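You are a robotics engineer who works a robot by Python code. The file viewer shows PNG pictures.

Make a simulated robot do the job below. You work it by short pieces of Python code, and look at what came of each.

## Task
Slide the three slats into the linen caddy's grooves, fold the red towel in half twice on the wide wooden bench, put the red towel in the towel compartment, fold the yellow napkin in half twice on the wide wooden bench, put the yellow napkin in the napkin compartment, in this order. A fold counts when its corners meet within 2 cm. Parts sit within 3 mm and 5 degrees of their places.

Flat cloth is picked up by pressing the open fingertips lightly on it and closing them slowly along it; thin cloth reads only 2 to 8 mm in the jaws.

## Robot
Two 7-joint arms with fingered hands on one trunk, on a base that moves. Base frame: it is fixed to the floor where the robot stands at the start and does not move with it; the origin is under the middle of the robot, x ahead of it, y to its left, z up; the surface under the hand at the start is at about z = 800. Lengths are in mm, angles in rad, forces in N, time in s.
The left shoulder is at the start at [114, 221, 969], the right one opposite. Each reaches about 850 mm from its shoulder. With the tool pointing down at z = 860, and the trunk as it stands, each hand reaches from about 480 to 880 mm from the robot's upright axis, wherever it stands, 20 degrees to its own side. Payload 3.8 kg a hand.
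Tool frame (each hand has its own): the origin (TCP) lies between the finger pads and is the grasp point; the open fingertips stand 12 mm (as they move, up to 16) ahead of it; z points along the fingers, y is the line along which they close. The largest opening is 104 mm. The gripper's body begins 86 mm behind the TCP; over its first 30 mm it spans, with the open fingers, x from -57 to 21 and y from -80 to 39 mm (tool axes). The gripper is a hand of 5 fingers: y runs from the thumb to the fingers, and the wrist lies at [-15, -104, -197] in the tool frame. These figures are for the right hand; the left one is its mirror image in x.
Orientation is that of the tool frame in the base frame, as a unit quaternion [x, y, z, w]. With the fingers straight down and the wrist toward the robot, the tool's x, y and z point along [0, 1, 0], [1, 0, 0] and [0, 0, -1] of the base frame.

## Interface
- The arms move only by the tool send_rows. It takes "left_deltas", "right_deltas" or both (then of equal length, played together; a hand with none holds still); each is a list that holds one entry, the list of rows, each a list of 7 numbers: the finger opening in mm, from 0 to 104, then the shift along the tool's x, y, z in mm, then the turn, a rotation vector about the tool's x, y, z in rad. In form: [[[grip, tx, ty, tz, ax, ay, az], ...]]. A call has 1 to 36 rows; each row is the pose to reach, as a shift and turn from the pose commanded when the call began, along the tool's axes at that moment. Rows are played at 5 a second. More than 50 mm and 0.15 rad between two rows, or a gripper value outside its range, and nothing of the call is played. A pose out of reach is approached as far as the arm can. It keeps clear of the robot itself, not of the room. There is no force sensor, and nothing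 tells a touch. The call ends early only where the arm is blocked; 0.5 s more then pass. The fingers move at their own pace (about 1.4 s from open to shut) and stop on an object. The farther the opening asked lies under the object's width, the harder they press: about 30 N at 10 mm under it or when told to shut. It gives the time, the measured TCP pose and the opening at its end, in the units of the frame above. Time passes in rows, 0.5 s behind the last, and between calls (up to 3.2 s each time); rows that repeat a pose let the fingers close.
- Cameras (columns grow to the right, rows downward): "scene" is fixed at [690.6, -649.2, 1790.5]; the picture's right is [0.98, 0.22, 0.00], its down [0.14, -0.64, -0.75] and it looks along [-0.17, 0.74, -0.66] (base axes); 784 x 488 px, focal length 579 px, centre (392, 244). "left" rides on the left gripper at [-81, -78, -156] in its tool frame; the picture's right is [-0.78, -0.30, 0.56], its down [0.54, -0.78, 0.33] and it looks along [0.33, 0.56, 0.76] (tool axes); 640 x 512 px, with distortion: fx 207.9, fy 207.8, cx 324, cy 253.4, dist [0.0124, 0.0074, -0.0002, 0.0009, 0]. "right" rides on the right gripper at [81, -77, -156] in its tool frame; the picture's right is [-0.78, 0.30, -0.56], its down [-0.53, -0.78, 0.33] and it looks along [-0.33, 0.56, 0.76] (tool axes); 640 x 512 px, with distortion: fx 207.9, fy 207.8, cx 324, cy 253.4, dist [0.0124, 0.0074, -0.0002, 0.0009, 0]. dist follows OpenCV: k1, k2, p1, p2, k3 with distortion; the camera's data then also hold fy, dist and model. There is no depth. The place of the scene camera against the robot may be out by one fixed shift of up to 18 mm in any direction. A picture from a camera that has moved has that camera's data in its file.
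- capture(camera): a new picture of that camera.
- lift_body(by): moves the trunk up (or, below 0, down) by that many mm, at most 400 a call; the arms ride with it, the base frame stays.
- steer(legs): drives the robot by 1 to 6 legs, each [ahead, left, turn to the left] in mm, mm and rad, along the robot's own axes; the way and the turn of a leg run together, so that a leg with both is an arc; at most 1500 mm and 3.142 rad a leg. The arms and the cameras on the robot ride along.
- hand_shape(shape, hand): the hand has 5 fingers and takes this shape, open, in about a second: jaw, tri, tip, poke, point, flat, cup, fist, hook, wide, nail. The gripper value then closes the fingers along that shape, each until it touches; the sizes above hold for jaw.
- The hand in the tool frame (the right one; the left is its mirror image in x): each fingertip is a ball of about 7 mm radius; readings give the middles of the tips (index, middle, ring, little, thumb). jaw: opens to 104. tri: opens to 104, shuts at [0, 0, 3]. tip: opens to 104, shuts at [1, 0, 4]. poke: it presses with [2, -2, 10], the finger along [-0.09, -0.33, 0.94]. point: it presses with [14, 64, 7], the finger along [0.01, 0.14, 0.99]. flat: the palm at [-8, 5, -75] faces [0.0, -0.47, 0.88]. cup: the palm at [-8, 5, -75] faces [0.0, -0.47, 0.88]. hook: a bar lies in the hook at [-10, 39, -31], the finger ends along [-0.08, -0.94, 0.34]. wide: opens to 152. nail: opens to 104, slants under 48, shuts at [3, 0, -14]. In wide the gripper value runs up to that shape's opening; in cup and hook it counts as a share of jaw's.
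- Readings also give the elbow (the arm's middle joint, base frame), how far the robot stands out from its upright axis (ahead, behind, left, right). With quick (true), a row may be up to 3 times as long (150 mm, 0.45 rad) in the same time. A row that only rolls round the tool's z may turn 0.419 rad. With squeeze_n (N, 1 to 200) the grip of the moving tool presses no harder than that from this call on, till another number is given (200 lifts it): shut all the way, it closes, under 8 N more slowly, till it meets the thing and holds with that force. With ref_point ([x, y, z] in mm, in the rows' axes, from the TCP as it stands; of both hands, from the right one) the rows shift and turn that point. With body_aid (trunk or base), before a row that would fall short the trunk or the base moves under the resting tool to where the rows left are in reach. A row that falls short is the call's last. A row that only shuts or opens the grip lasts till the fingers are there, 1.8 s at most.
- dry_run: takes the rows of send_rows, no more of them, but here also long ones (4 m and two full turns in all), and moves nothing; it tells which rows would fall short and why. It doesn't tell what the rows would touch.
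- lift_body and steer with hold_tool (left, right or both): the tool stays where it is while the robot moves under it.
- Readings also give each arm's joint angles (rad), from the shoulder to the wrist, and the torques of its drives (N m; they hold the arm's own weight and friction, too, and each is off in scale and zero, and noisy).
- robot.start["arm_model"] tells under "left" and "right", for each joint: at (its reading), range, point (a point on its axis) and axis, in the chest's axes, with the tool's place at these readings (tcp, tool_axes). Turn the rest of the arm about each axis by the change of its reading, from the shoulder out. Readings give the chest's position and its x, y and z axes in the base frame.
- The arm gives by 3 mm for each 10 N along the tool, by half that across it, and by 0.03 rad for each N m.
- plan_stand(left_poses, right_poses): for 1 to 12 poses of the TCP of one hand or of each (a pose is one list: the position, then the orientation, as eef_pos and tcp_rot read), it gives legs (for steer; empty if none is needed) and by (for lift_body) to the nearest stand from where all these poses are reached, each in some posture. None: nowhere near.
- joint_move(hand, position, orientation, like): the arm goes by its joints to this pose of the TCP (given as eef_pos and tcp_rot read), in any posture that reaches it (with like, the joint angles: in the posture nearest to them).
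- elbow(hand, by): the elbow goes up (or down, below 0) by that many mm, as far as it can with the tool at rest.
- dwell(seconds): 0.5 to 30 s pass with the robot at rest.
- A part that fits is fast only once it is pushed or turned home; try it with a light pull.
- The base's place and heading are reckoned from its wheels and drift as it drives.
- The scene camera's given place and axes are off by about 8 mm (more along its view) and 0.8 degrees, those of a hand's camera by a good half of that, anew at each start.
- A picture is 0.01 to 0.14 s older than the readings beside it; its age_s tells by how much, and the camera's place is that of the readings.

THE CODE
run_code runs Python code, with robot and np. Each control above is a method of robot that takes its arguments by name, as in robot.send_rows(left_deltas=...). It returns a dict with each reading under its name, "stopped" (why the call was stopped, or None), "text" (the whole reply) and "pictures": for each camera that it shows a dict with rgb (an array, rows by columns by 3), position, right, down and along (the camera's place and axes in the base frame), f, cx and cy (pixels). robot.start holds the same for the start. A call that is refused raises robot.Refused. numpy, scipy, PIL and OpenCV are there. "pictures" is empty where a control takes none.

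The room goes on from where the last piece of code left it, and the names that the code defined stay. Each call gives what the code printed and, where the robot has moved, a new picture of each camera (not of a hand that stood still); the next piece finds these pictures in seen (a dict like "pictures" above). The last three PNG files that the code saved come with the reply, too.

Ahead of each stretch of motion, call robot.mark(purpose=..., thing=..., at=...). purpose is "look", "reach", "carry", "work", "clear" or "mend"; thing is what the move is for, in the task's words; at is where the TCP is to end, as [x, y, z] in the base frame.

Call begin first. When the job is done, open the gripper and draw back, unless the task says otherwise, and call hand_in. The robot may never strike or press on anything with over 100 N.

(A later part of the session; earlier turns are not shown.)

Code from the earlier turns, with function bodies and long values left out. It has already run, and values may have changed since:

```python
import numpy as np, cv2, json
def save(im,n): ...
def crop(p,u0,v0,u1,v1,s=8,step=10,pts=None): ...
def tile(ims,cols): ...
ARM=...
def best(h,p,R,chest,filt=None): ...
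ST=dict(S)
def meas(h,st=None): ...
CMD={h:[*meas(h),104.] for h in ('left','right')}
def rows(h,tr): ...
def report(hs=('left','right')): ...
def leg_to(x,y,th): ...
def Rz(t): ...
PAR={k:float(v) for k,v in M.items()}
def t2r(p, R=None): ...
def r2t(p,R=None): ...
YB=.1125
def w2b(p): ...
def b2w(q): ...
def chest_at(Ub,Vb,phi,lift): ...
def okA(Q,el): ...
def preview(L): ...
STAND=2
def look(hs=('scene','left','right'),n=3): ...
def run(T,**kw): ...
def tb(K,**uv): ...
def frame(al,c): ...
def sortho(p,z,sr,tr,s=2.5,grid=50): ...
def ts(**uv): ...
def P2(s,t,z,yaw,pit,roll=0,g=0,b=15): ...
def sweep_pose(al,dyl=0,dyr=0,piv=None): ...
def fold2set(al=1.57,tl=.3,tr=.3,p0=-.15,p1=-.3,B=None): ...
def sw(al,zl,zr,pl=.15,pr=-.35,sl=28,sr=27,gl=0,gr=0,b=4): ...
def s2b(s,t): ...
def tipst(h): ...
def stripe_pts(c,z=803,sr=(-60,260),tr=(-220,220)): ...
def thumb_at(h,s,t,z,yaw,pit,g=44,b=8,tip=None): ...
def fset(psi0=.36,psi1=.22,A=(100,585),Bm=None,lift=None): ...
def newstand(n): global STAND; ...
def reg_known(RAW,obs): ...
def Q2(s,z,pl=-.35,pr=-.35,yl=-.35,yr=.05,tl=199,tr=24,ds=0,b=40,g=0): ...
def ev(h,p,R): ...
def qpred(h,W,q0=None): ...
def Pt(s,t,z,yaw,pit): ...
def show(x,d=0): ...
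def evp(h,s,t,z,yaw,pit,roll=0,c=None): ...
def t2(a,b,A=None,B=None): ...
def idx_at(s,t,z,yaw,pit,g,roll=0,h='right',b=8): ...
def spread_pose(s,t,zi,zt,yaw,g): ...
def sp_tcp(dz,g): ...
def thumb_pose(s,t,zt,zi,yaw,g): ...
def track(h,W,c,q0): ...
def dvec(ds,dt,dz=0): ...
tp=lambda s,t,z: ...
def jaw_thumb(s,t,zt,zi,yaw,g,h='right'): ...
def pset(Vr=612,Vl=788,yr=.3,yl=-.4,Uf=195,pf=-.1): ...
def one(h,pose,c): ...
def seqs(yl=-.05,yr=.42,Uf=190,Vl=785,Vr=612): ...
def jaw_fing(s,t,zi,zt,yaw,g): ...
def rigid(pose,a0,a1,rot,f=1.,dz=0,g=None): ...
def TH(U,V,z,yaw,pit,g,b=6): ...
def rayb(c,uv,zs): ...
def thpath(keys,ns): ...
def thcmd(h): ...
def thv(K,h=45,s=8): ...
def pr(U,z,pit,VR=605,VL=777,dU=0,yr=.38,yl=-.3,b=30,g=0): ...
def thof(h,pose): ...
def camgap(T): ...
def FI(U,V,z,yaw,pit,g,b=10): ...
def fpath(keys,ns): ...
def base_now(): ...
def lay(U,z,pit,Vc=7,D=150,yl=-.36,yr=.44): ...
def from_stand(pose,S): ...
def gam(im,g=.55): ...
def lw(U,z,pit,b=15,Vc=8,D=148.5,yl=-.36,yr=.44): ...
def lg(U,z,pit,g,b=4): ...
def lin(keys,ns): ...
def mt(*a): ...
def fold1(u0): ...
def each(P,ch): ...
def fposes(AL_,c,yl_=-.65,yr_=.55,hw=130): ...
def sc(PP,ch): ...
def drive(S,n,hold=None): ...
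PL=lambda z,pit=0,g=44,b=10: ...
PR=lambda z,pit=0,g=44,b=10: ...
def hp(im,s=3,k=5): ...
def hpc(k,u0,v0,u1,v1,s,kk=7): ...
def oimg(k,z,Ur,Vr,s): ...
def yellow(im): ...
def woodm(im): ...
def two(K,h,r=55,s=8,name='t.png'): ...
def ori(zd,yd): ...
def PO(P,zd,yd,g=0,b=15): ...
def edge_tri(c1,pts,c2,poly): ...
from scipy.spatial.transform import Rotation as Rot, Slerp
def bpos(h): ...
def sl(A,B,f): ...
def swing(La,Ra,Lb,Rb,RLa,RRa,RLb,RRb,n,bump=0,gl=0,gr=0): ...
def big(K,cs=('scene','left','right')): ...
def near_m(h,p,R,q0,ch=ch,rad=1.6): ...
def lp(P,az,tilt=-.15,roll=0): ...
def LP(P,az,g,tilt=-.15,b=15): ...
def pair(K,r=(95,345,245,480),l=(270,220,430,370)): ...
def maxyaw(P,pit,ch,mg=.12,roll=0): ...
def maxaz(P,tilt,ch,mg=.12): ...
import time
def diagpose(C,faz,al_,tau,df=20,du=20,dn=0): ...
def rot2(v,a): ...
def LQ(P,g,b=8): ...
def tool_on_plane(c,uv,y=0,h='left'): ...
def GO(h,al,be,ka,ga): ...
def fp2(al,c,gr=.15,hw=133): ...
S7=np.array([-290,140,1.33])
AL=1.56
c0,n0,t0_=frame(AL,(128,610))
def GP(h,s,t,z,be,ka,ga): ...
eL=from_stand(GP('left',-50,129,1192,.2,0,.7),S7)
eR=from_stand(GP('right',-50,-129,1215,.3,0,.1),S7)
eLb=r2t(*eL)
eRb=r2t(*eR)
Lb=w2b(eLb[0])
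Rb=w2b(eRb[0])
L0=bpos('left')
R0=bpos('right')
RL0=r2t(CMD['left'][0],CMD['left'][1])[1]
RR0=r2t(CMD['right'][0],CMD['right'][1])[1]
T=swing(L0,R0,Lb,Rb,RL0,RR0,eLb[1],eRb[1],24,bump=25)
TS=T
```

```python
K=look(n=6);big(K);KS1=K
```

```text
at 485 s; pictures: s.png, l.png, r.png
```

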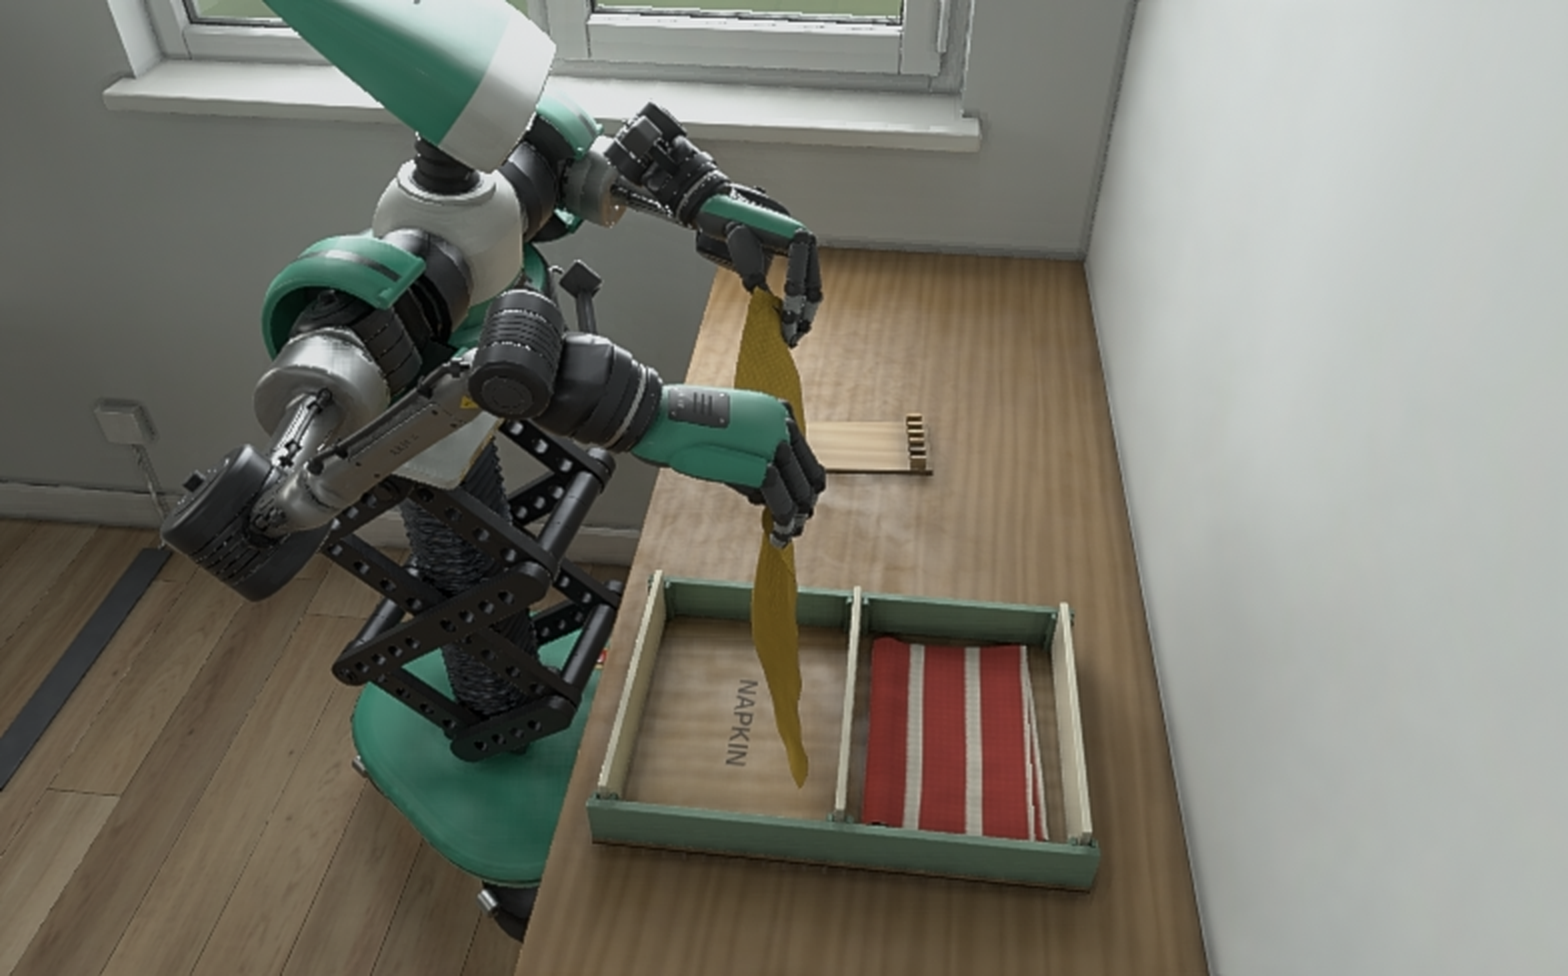

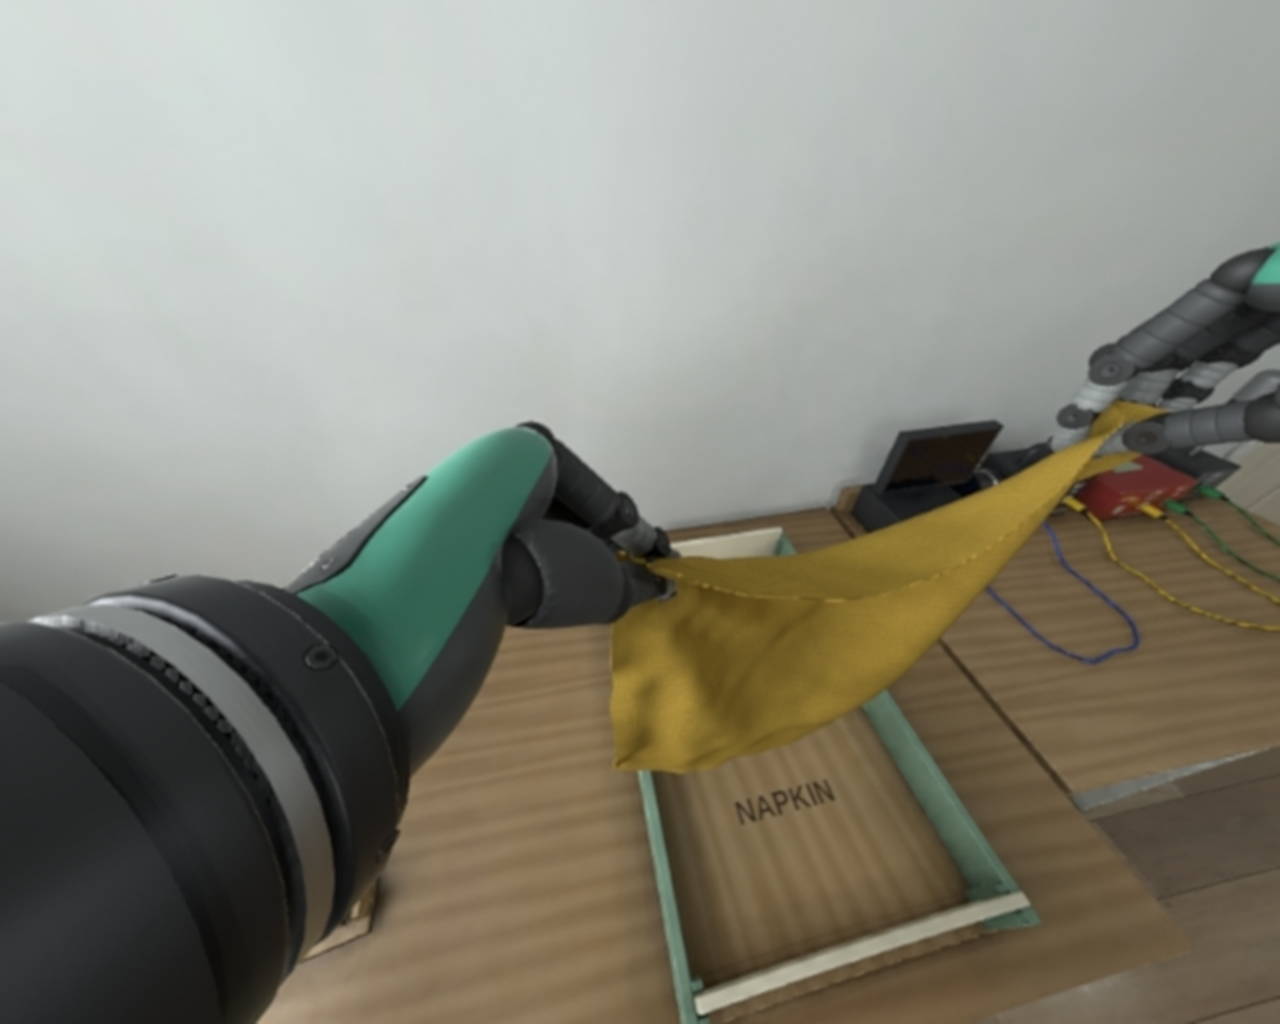

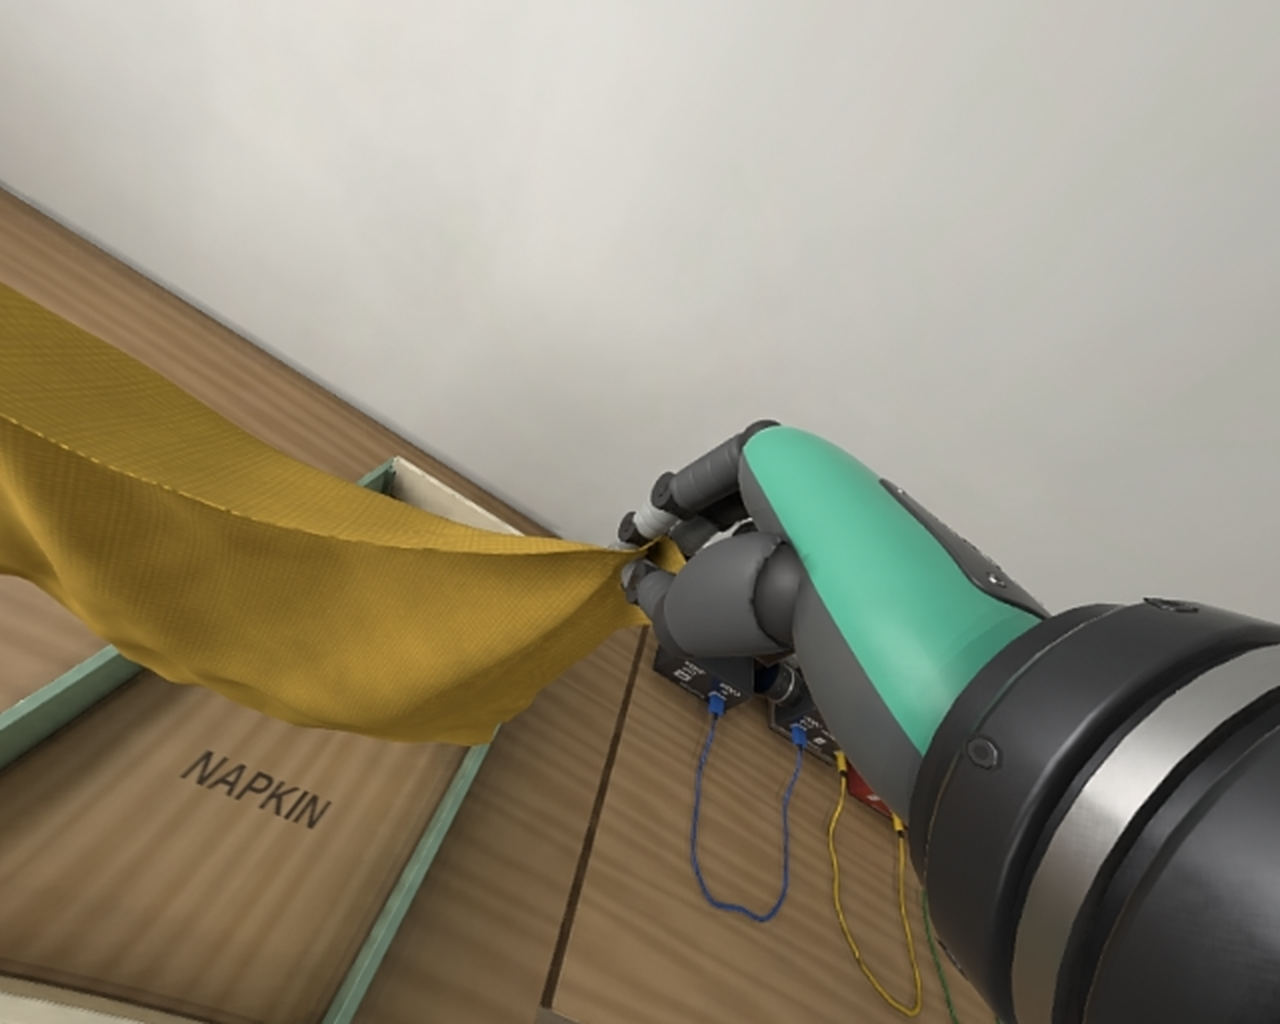

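```python
save(gam(crop(K['left'],290,185,600,400,s=5,step=20),.6),'t.png')
save(gam(crop(K['right'],0,130,360,390,s=4,step=20),.6),'u.png')
save(gam(crop(K['scene'],350,120,430,410,s=4,step=20),.6),'v.png')
```

```text
at 485 s; pictures: t.png, u.png, v.png
```

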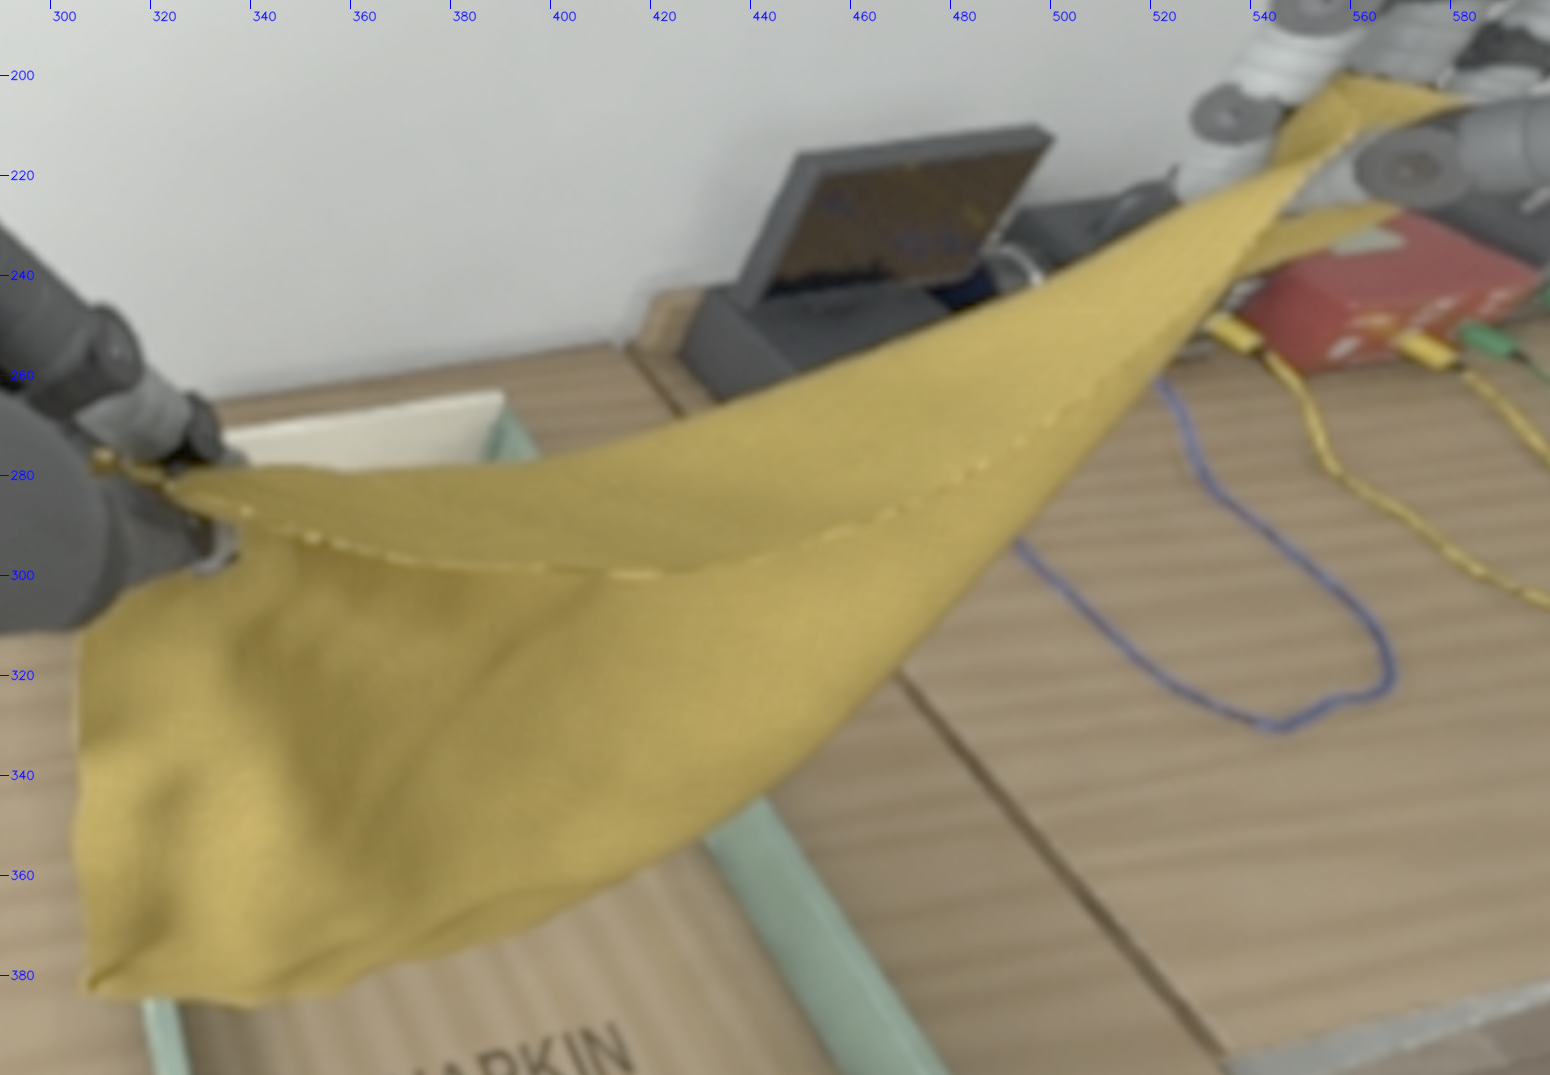

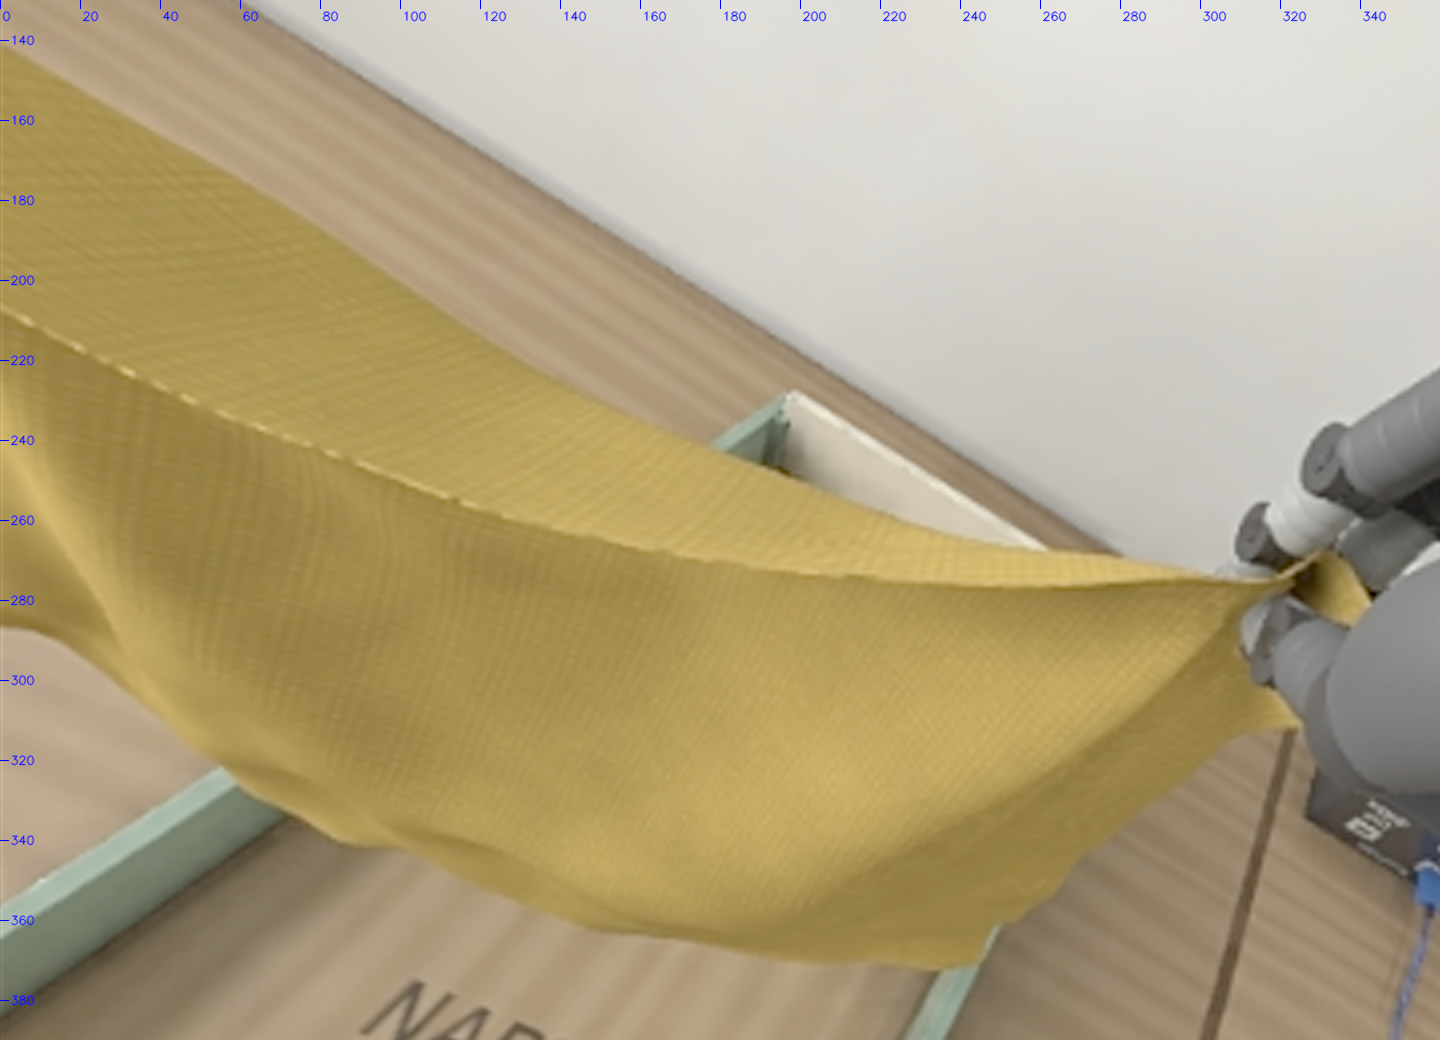

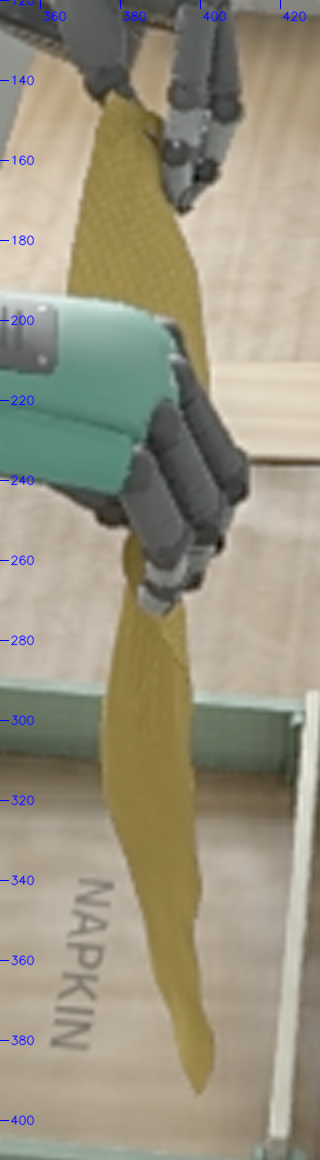

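```python
print('TCPs',w2b(meas('left')[0]).round(1),w2b(meas('right')[0]).round(1))
print('hem R',tb(K,right=(244,371),scene=(399.5,393)))
print('hem L',rayb('left',(307,383),[930,915,900]))
print('C3',tb(K,left=(308,276),scene=(377,143.5)))
print('P',rayb('left',(583,206),[1245,1235,1225]))
edge_tri('left',[(326,284),(352,293),(380,298),(420,300)],'scene',[(377,143.5),(373,160),(369,180),(366.5,195)])
print('hem right cam', rayb('right',(0,287),[915]),rayb('right',(90,341),[915]),rayb('right',(150,362),[915]))
edge_tri('left',[(340,386),(360,380),(385,373),(410,363)],'right',[(0,287),(15,290),(40,310),(60,327),(90,341),(110,346),(150,362),(190,369),(244,371)])
```

```text
TCPs [ 186.6  154.5 1191.8] [ 208.4 -105.1 1213.2]
hem R (array([ 231.8, -129.6,  901.9]), [[0.1, -0.5], [-0.4, 0.2]])
hem L [[191.0, 184.0, 930.0], [195.0, 184.0, 915.0], [200.0, 184.0, 900.0]]
C3 (array([ 162.3,  172. , 1228.8]), [[4.2, 6.0], [2.1, -2.0]])
P [[191.0, -91.0, 1245.0], [204.0, -119.0, 1235.0], [216.0, -147.0, 1225.0]]
(326, 284) [376.7 144.6] (array([ 159.2,  162.5, 1227.8]), [[0.0, 0.0], [0.0, -0.0]])
(352, 293) [373.9 156.4] (array([ 156.5,  142.6, 1215.7]), [[0.0, 0.0], [0.0, -0.0]])
(380, 298) [371.2 168.8] (array([ 154.8,  118.4, 1205.2]), [[-0.0, -0.0], [-0.0, 0.0]])
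(420, 300) [367.8 187.4] (array([ 153.8,   79.3, 1193.1]), [[-0.0, -0.0], [-0.0, 0.0]])
hem right cam [[192.0, 210.0, 915.0]] [[176.0, 85.0, 915.0]] [[182.0, 6.0, 915.0]]
(340, 386) [171.7 365.8] (array([361.4,  32.8, 225.1]), [[0.0, 0.0], [0.0, -0.0]])
(360, 380) [ 59.  326.1] (array([164.6, 101.6, 973. ]), [[-0.0, -0.0], [-0.0, 0.0]])
(385, 373) [ 69.2 331.3] (array([ 154.3,   73. , 1015.8]), [[-0.0, -0.0], [-0.0, 0.0]])
(410, 363) [173.7 366.2] (array([193.1, -24.1, 899.8]), [[-0.0, -0.0], [-0.0, 0.0]])
at 485 s; pictures: none, as the robot has not moved
```

```python
from scipy.optimize import minimize
def elas(path,c,Lh=311.,N=32,th0=None,verbose=False,clamp=None):
    """hem fixed at 0; hand holds the far end. returns shapes, first self-touch"""
    d=Lh/N;Lo=np.tril(np.ones((N,N)));B=c**3
    w=(N-np.arange(N)-.5)*d*d
    th=th0 if th0 is not None else np.minimum(np.pi/2,np.arange(N)*.25);out=[]
    for k,(sx,h) in enumerate(path):
        def E(t):
            dt=np.diff(t);e=(w@np.sin(t)+B/(2*d)*dt@dt);g=w*np.cos(t);g[1:]+=B/d*dt;g[:-1]-=B/d*dt
            if clamp is not None: e+=B/d*(t[-1]-clamp[k])**2/2;g[-1]+=B/d*(t[-1]-clamp[k])
            return e/1e3,g/1e3
        cons=[dict(type='eq',fun=lambda t:np.array([d*np.cos(t).sum()-sx,d*np.sin(t).sum()-h])/10,jac=lambda t:np.array([-d*np.sin(t),d*np.cos(t)])/10),
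              dict(type='ineq',fun=lambda t:d*Lo@np.sin(t)/10,jac=lambda t:d*Lo*np.cos(t)/10)]
        th=minimize(E,th,jac=True,constraints=cons,method='SLSQP',options=dict(maxiter=300,ftol=1e-9)).x
        X=np.r_[0,np.cumsum(d*np.cos(th))];Z=np.r_[0,np.cumsum(d*np.sin(th))];ic=X.argmax();up=np.arange(N+1)>ic+2
        touch=None
        if up.any() and ic<N-3:
            j=np.where(up)[0];jj=j[Z[j].argmin()]
            if Z[jj]<3.5 and jj<N: touch=X[jj]-(N-jj)*d
        out.append((X,Z,touch,th.copy()))
        if touch is not None: break
    return out
def dens(P,st=4):
    P=np.array(P,float);o=[]
    for a,b in zip(P[:-1],P[1:]):
        n=max(1,int(np.linalg.norm(b-a)/st));o+=[a+(b-a)*(i+1)/n for i in range(n)]
    return o
t0=time.time()
tow=[(75,276),(140,170),(167-57,135),(167-87,101),(167-113,67),(167-131,45),(167-145,25),(15,15)]
for c in (10,14,18,22,28):
    pa=dens(tow,6);o=elas(pa,c,Lh=317);X,Z,t,_=o[-1];print(c,'hand at touch',pa[len(o)-1].round(),'edge',None if t is None else round(t-15,1),'crest',X.max().round(),'loop h',Z[X.argmax():X.argmax()+4].max().round(),round(time.time()-t0))
```

```text
10 hand at touch [101. 125.] edge -14.1 crest 158.0 loop h 4.0 0
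14 hand at touch [ 97. 120.] edge -32.8 crest 147.0 loop h 11.0 0
18 hand at touch [ 80. 101.] edge -28.1 crest 147.0 loop h 15.0 1
22 hand at touch [69. 86.] edge -21.0 crest 147.0 loop h 19.0 2
28 hand at touch [54. 67.] edge -12.0 crest 151.0 loop h 23.0 3
at 485 s; pictures: none, as the robot has not moved
```

```python
def fp3(al,c,gr=.12,hw=137):
    n=np.array([np.cos(al),np.sin(al)]);t=np.array([-n[1],n[0]]);c=np.array(c,float);o=[]
    def P(h,s,z,alts): return [(h,(b2w([*(c+n*s+t*(hw if h=='left' else -hw)),z]),GO(h,al,*a))) for a in alts]
    o.append(P('right',19,818,[(1.57,1.05,gr)]));o.append(P('left',47,818,[(1.57,1.05,.785)]))
    o.append(P('right',150,975,[(.3,0,gr)]));o.append(P('left',150,947,[(.3,0,.7)]))
    o.append(P('right',-30,1115,[(.3,0,gr)]));o.append(P('left',-30,1088,[(.2,0,.7)]))
    return o
PP=fp3(1.56,(139,605));bst=[]
for Ub in (-282,-300):
  for Vb in (130,150,170,190):
    for ph in (1.2,1.27,1.34,1.41):
        m=sc(PP,chest_at(Ub,Vb,ph,130));bst.append((round(float(m),2),Ub,Vb,ph))
bst.sort(reverse=True);print(bst[:10])
S7=np.array([-288,160,1.3])
b=t2r(b2w([S7[0],S7[1],0]));Lg=leg_to(b[0],b[1],YB+S7[2]-PAR['b%d_2'%STAND]);print(Lg);preview(Lg)
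```

```text
[(0.46, -282, 130, 1.41), (0.45, -300, 150, 1.41), (0.42, -300, 150, 1.34), (0.39, -300, 130, 1.41), (0.38, -282, 130, 1.34), (0.28, -300, 150, 1.27), (0.24, -300, 130, 1.34), (0.22, -282, 130, 1.27), (0.04, -300, 150, 1.2), (-0.02, -300, 130, 1.27)]
[-161.47505153391043, -199.5597204827665, 1.4306611430115161]
[-264.  396.    0.] L [ 187.  154. 1192.] [  93.  521. 1090.] R [ 208. -105. 1213.] [-199. -118. 1164.]
[-302.  344.    0.] L [ 205.  276. 1192.] [ -11.  587. 1090.] R [ 316.   41. 1213.] [ -61. -114. 1164.]
[-319.  283.    0.] L [ 179.  396. 1192.] [-132.  612. 1090.] R [ 366.  215. 1213.] [  66.  -62. 1164.]
[-314.  219.    0.] L [ 113.  500. 1192.] [-254.  593. 1090.] R [ 352.  395. 1213.] [ 168.   31. 1164.]
[-287.  162.    0.] L [  15.  574. 1192.] [-361.  533. 1090.] R [ 275.  560. 1213.] [ 231.  154. 1164.]
at 485 s; pictures: none, as the robot has not moved
```

```python
for al,cv,S in ((1.56,605,(-290,140,1.38)),(1.56,605,(-300,155,1.38)),(1.52,605,(-290,145,1.35)),(1.52,605,(-300,165,1.35))):
    ch=chest_at(*S,130);print(al,S)
    for alt in fp3(al,(139,cv)):
        h,(p,R)=alt[0];m,q,el=best(h,p,R,ch,okA);w=ch[1].T@(p+R@ARM[h]['wt']-ch[0])
        print('  ',h,w2b(p).round(),round(float(m),2),None if q is None else (q.round(2).tolist(),w2b(el).round().tolist()),w.round())
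```

```text
1.56 (-290, 140, 1.38)
   right [276. 623. 818.] 0.96 ([0.31, 0.56, 0.4, 1.41, 1.31, -0.94, -0.94], [111.0, 179.0, 895.0]) [ 420. -534. -135.]
   left [  3. 653. 818.] 0.56 ([1.24, 0.16, -1.57, 1.45, -0.01, -0.75, 1.31], [-465.0, 489.0, 993.0]) [ 428.  -70. -133.]
   right [278. 754. 975.] 0.48 ([1.87, 0.96, -1.86, 0.88, 2.28, -0.66, -0.54], [192.0, 291.0, 1148.0]) [ 545. -507.   79.]
   left [  4. 756. 947.] 0.52 ([1.54, 0.12, -1.56, 1.28, 0.36, -0.8, 1.96], [-449.0, 516.0, 1076.0]) [493. -60.  -8.]
   right [ 276.  574. 1115.] 0.67 ([0.75, 1.25, 0.09, 1.56, 1.5, -1.34, -0.13], [224.0, 169.0, 1071.0]) [ 349. -539.  191.]
   left [   2.  576. 1088.] 0.56 ([1.98, 0.16, -1.56, 1.83, 0.78, -1.25, 2.22], [-461.0, 513.0, 1204.0]) [305. -91. 119.]
1.56 (-300, 155, 1.38)
   right [276. 623. 818.] 0.48 ([0.74, 0.07, 1.03, 1.42, 0.66, -1.47, -1.3], [5.0, 323.0, 896.0]) [ 407. -547. -137.]
   left [  3. 653. 818.] 0.53 ([1.2, 0.13, -1.55, 1.46, -0.03, -0.78, 1.28], [-467.0, 498.0, 983.0]) [ 415.  -83. -135.]
   right [278. 754. 975.] 0.52 ([1.88, 1.02, -1.86, 0.92, 2.28, -0.66, -0.56], [189.0, 292.0, 1148.0]) [ 533. -520.   77.]
   left [  4. 756. 947.] 0.5 ([1.57, 0.1, -1.6, 1.3, 0.36, -0.83, 2.02], [-453.0, 531.0, 1082.0]) [480. -73. -10.]
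   right [ 276.  574. 1115.] 0.64 ([0.67, 1.24, 0.21, 1.56, 1.51, -1.37, -0.16], [213.0, 177.0, 1066.0]) [ 336. -552.  189.]
   left [   2.  576. 1088.] 0.52 ([2.02, 0.12, -1.58, 1.82, 0.8, -1.27, 2.26], [-459.0, 523.0, 1214.0]) [ 292. -103.  117.]
1.52 (-290, 145, 1.35)
   right [277. 617. 818.] 0.41 ([1.73, 0.01, 2.16, 1.46, -0.51, -1.47, -2.16], [28.0, 424.0, 1115.0]) [ 423. -518. -134.]
   left [  5. 659. 818.] 0.6 ([1.23, 0.2, -1.55, 1.47, 0.01, -0.71, 1.27], [-467.0, 500.0, 991.0]) [ 435.  -54. -132.]
   right [283. 748. 975.] 0.52 ([1.89, 0.96, -1.88, 0.92, 2.25, -0.62, -0.48], [196.0, 282.0, 1151.0]) [ 549. -492.   80.]
   left [ 10. 762. 947.] 0.56 ([1.53, 0.16, -1.54, 1.29, 0.38, -0.77, 1.92], [-449.0, 527.0, 1074.0]) [500. -45.  -7.]
   right [ 274.  568. 1115.] 0.69 ([0.76, 1.25, 0.06, 1.61, 1.48, -1.32, -0.08], [224.0, 159.0, 1070.0]) [ 352. -522.  191.]
   left [   1.  582. 1088.] 0.62 ([1.96, 0.22, -1.55, 1.86, 0.78, -1.24, 2.18], [-467.0, 526.0, 1198.0]) [312. -73. 120.]
1.52 (-300, 165, 1.35)
   right [277. 617. 818.] 0.42 ([1.69, 0.02, 2.11, 1.47, -0.48, -1.54, -2.15], [21.0, 442.0, 1104.0]) [ 406. -532. -137.]
   left [  5. 659. 818.] 0.58 ([1.2, 0.18, -1.54, 1.5, -0.02, -0.76, 1.27], [-470.0, 515.0, 983.0]) [ 418.  -68. -135.]
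   right [283. 748. 975.] 0.59 ([1.91, 1.03, -1.9, 0.99, 2.24, -0.62, -0.48], [195.0, 283.0, 1152.0]) [ 531. -506.   77.]
   left [ 10. 762. 947.] 0.55 ([1.57, 0.14, -1.59, 1.33, 0.36, -0.81, 2.01], [-454.0, 548.0, 1082.0]) [483. -59. -10.]
   right [ 274.  568. 1115.] 0.64 ([0.63, 1.24, 0.23, 1.62, 1.49, -1.36, -0.11], [213.0, 170.0, 1063.0]) [ 335. -537.  188.]
   left [   1.  582. 1088.] 0.57 ([2.01, 0.17, -1.58, 1.87, 0.79, -1.25, 2.25], [-463.0, 541.0, 1211.0]) [295. -88. 118.]
at 485 s; pictures: none, as the robot has not moved
```

```python
S7=np.array([-292,150,1.36]);AL=1.54;c0,n0,t0_=frame(AL,(139,605))
robot.mark(purpose='carry',thing='yellow napkin',at=[float(x) for x in b2w([270,570,1213])])
drive(S7,7);report()
```

```text
[-178.59023162703846, -202.5497749438046, 1.4906611430115162]
[-264.  396.    0.] L [ 187.  154. 1192.] [  93.  521. 1090.] R [ 208. -105. 1213.] [-199. -118. 1164.]
[-306.  343.    0.] L [ 202.  282. 1192.] [ -19.  590. 1090.] R [ 317.   49. 1213.] [ -58. -112. 1164.]
[-325.  279.    0.] L [ 170.  407. 1192.] [-148.  614. 1090.] R [ 362.  231. 1213.] [  71.  -54. 1164.]
[-320.  212.    0.] L [  94.  512. 1192.] [-277.  588. 1090.] R [ 337.  418. 1213.] [ 170.   46. 1164.]
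[-291.  152.    0.] L [ -14.  582. 1192.] [-388.  518. 1090.] R [ 246.  583. 1213.] [ 226.  175. 1164.]
None
(np.float64(-291.7656314225465), np.float64(151.8063899917218), 1.359338856988484)
left pos [ 256.5  618.3 1191. ] err [0. 0. 0.] rot err [0.0, 0.0, 0.0] grip 0.0 q [1.527, -0.108, -0.874, 1.78, 0.4, -1.766, 1.634] elbow [-106.3, 517.4, 1089.4]
right pos [ 514.3  648.9 1212.3] err [0. 0. 0.] rot err [0.0, 0.0, 0.0] grip 1.7 q [2.03, 1.377, -1.19, 1.468, 1.754, -1.307, -0.066] elbow [535.9, 240.6, 1163.6]
chest [26.5, 177.2, 1134.8] bow 0.162 base [27.2, 157.5, 1.47] t 488.7
at 489 s; pictures: scene, right, left
```

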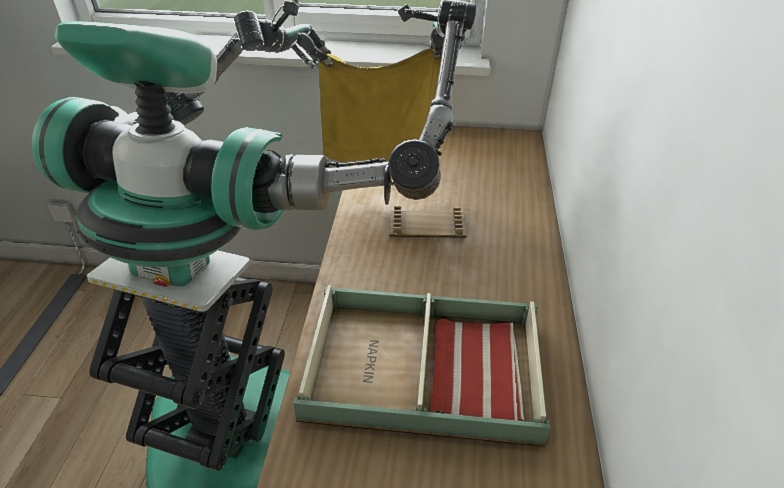

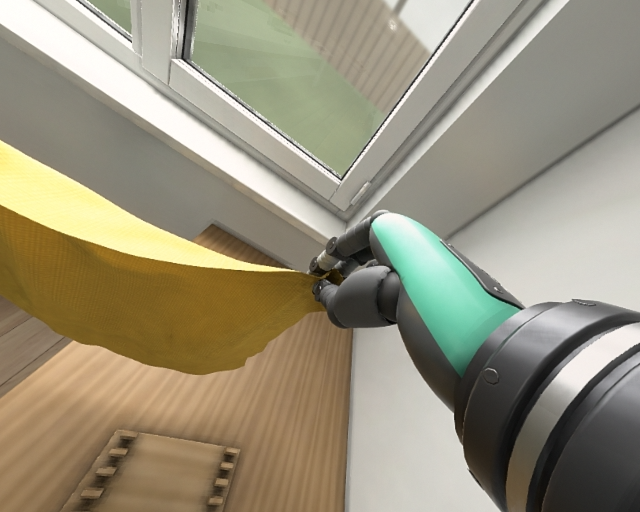

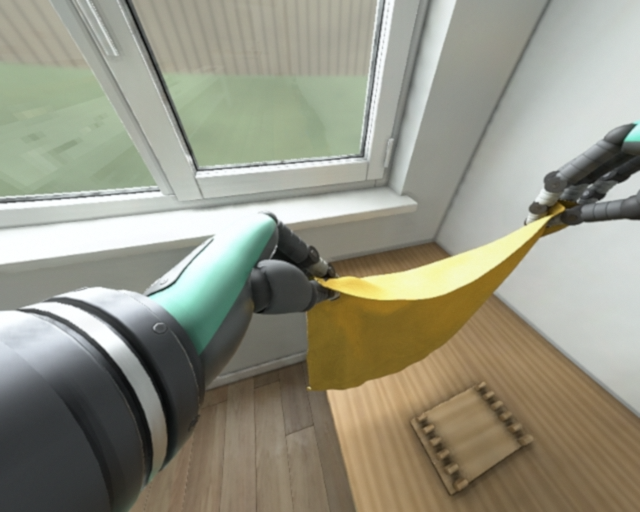

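```python
K=look(n=6); big(K)
```

```text
at 491 s; pictures: s.png, l.png, r.png
```

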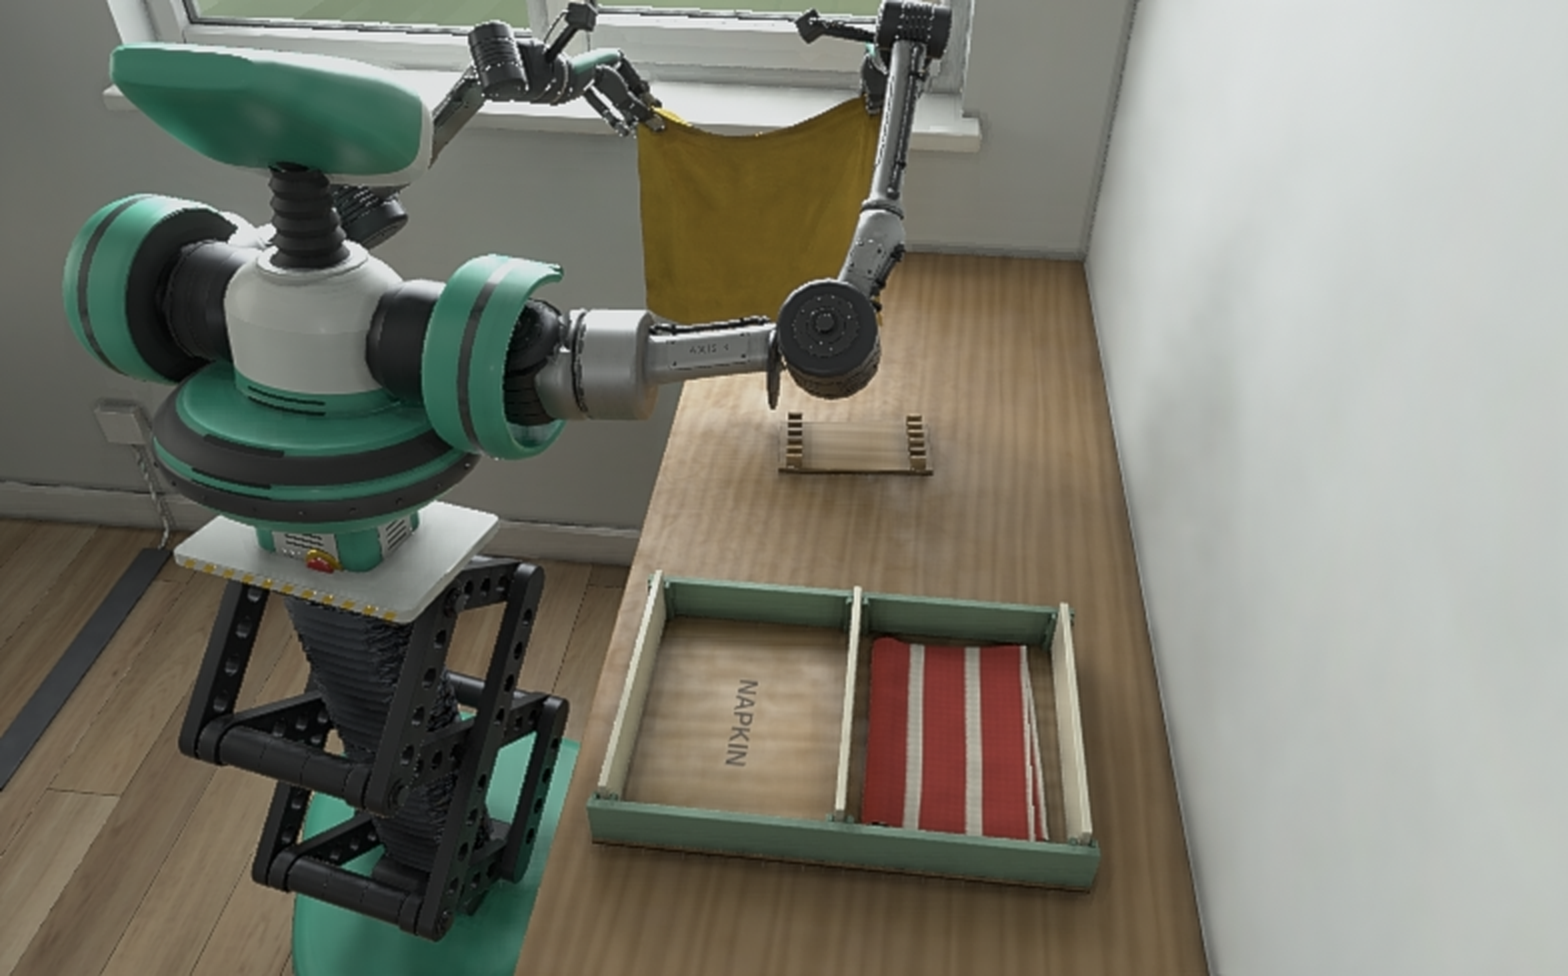

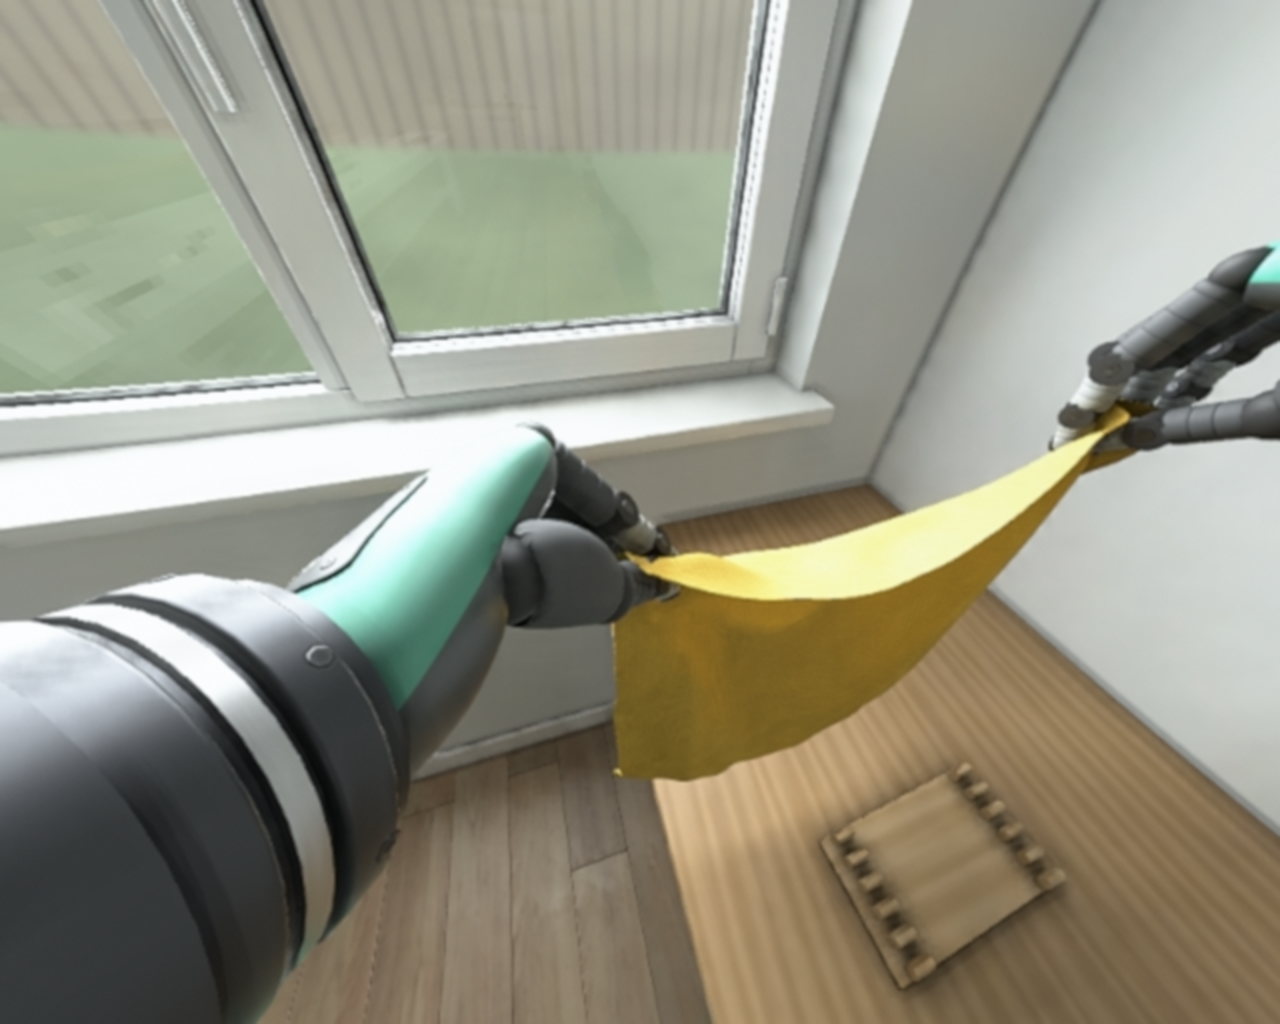

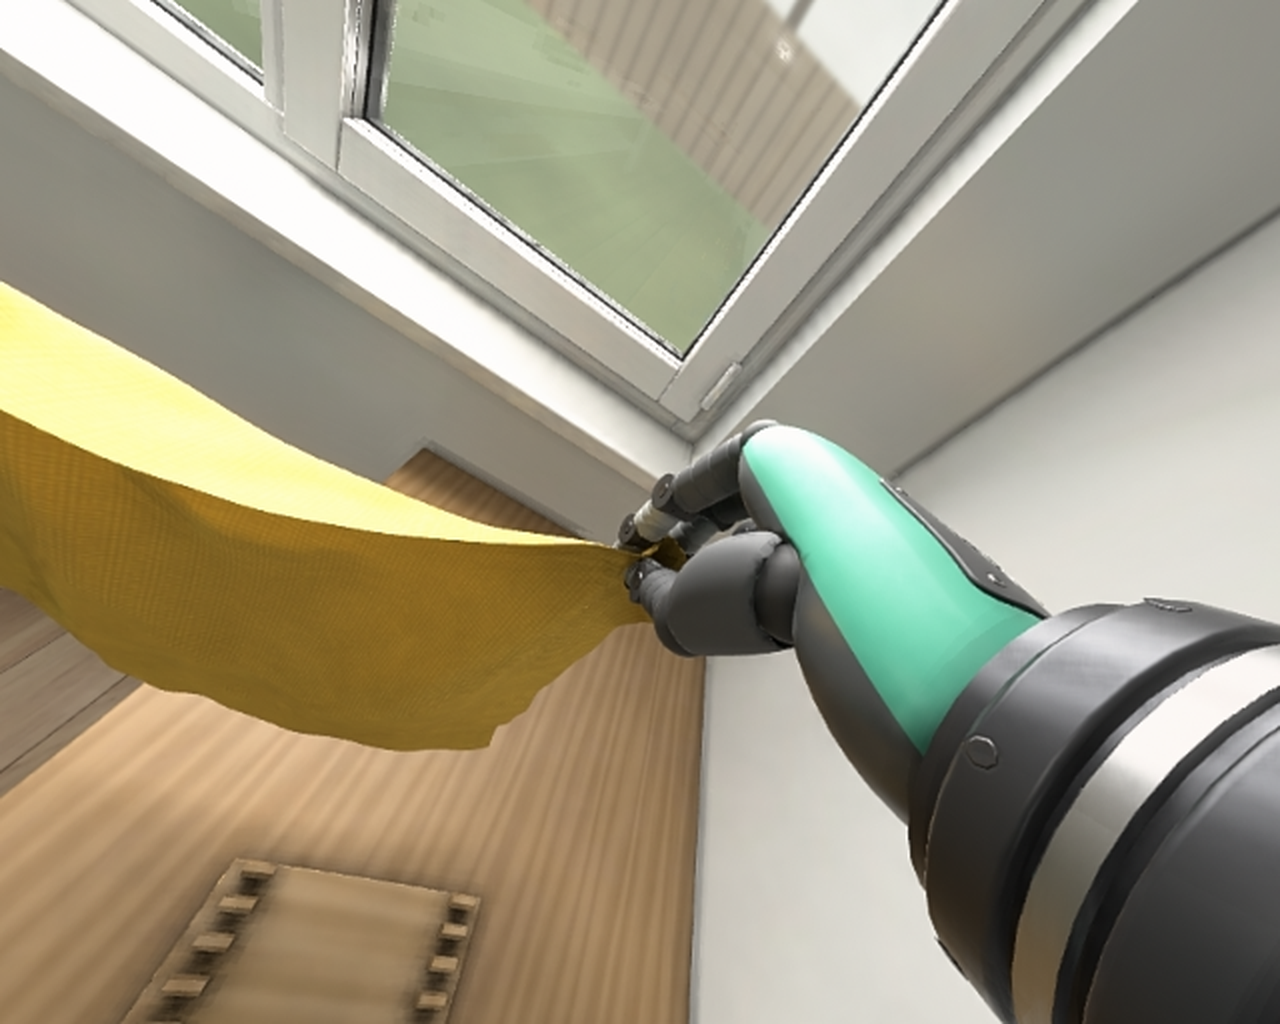

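```python
save(gam(crop(K['scene'],380,200,475,245,s=12,step=10),.8),'t.png')
save(tile([gam(crop(K['left'],405,375,540,500,s=6,step=10),.8),gam(crop(K['right'],100,415,250,512,s=6,step=10),.8)],2),'u.png')
print('scene',[rayb('scene',uv,[805]) for uv in [(389.7,234.8),(466,236),(391.5,210.3),(461,211.8)]],rayb('scene',(362.5,121.3),[799.5]),rayb('scene',(541.5,130.5),[799.5]))
print('left',[rayb('left',uv,[805]) for uv in [(452,494),(533,440),(411,421),(482,381.5)]],rayb('left',(433,243),[799.5]),[rayb('left',uv,[799.5]) for uv in [(326.5,392),(353,508)]])
print('right',[rayb('right',uv,[805]) for uv in [(117,429.5),(240,449)]],rayb('right',(212,224),[799.5]),[rayb('right',uv,[799.5]) for uv in [(0,398),(68,345)]])
```

```text
scene [[[154.0, 413.0, 805.0]], [[351.0, 430.0, 805.0]], [[148.0, 516.0, 805.0]], [[336.0, 530.0, 805.0]]] [[-4.0, 998.0, 800.0]] [[593.0, 1004.0, 800.0]]
left [[[157.0, 406.0, 805.0]], [[355.0, 418.0, 805.0]], [[149.0, 504.0, 805.0]], [[347.0, 520.0, 805.0]]] [[589.0, 985.0, 800.0]] [[[-0.0, 602.0, 800.0]], [[-7.0, 438.0, 800.0]]]
right [[[145.0, 505.0, 805.0]], [[343.0, 519.0, 805.0]]] [[7.0, 995.0, 800.0]] [[[-2.0, 511.0, 800.0]], [[0.0, 584.0, 800.0]]]
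at 491 s; pictures: t.png, u.png
```

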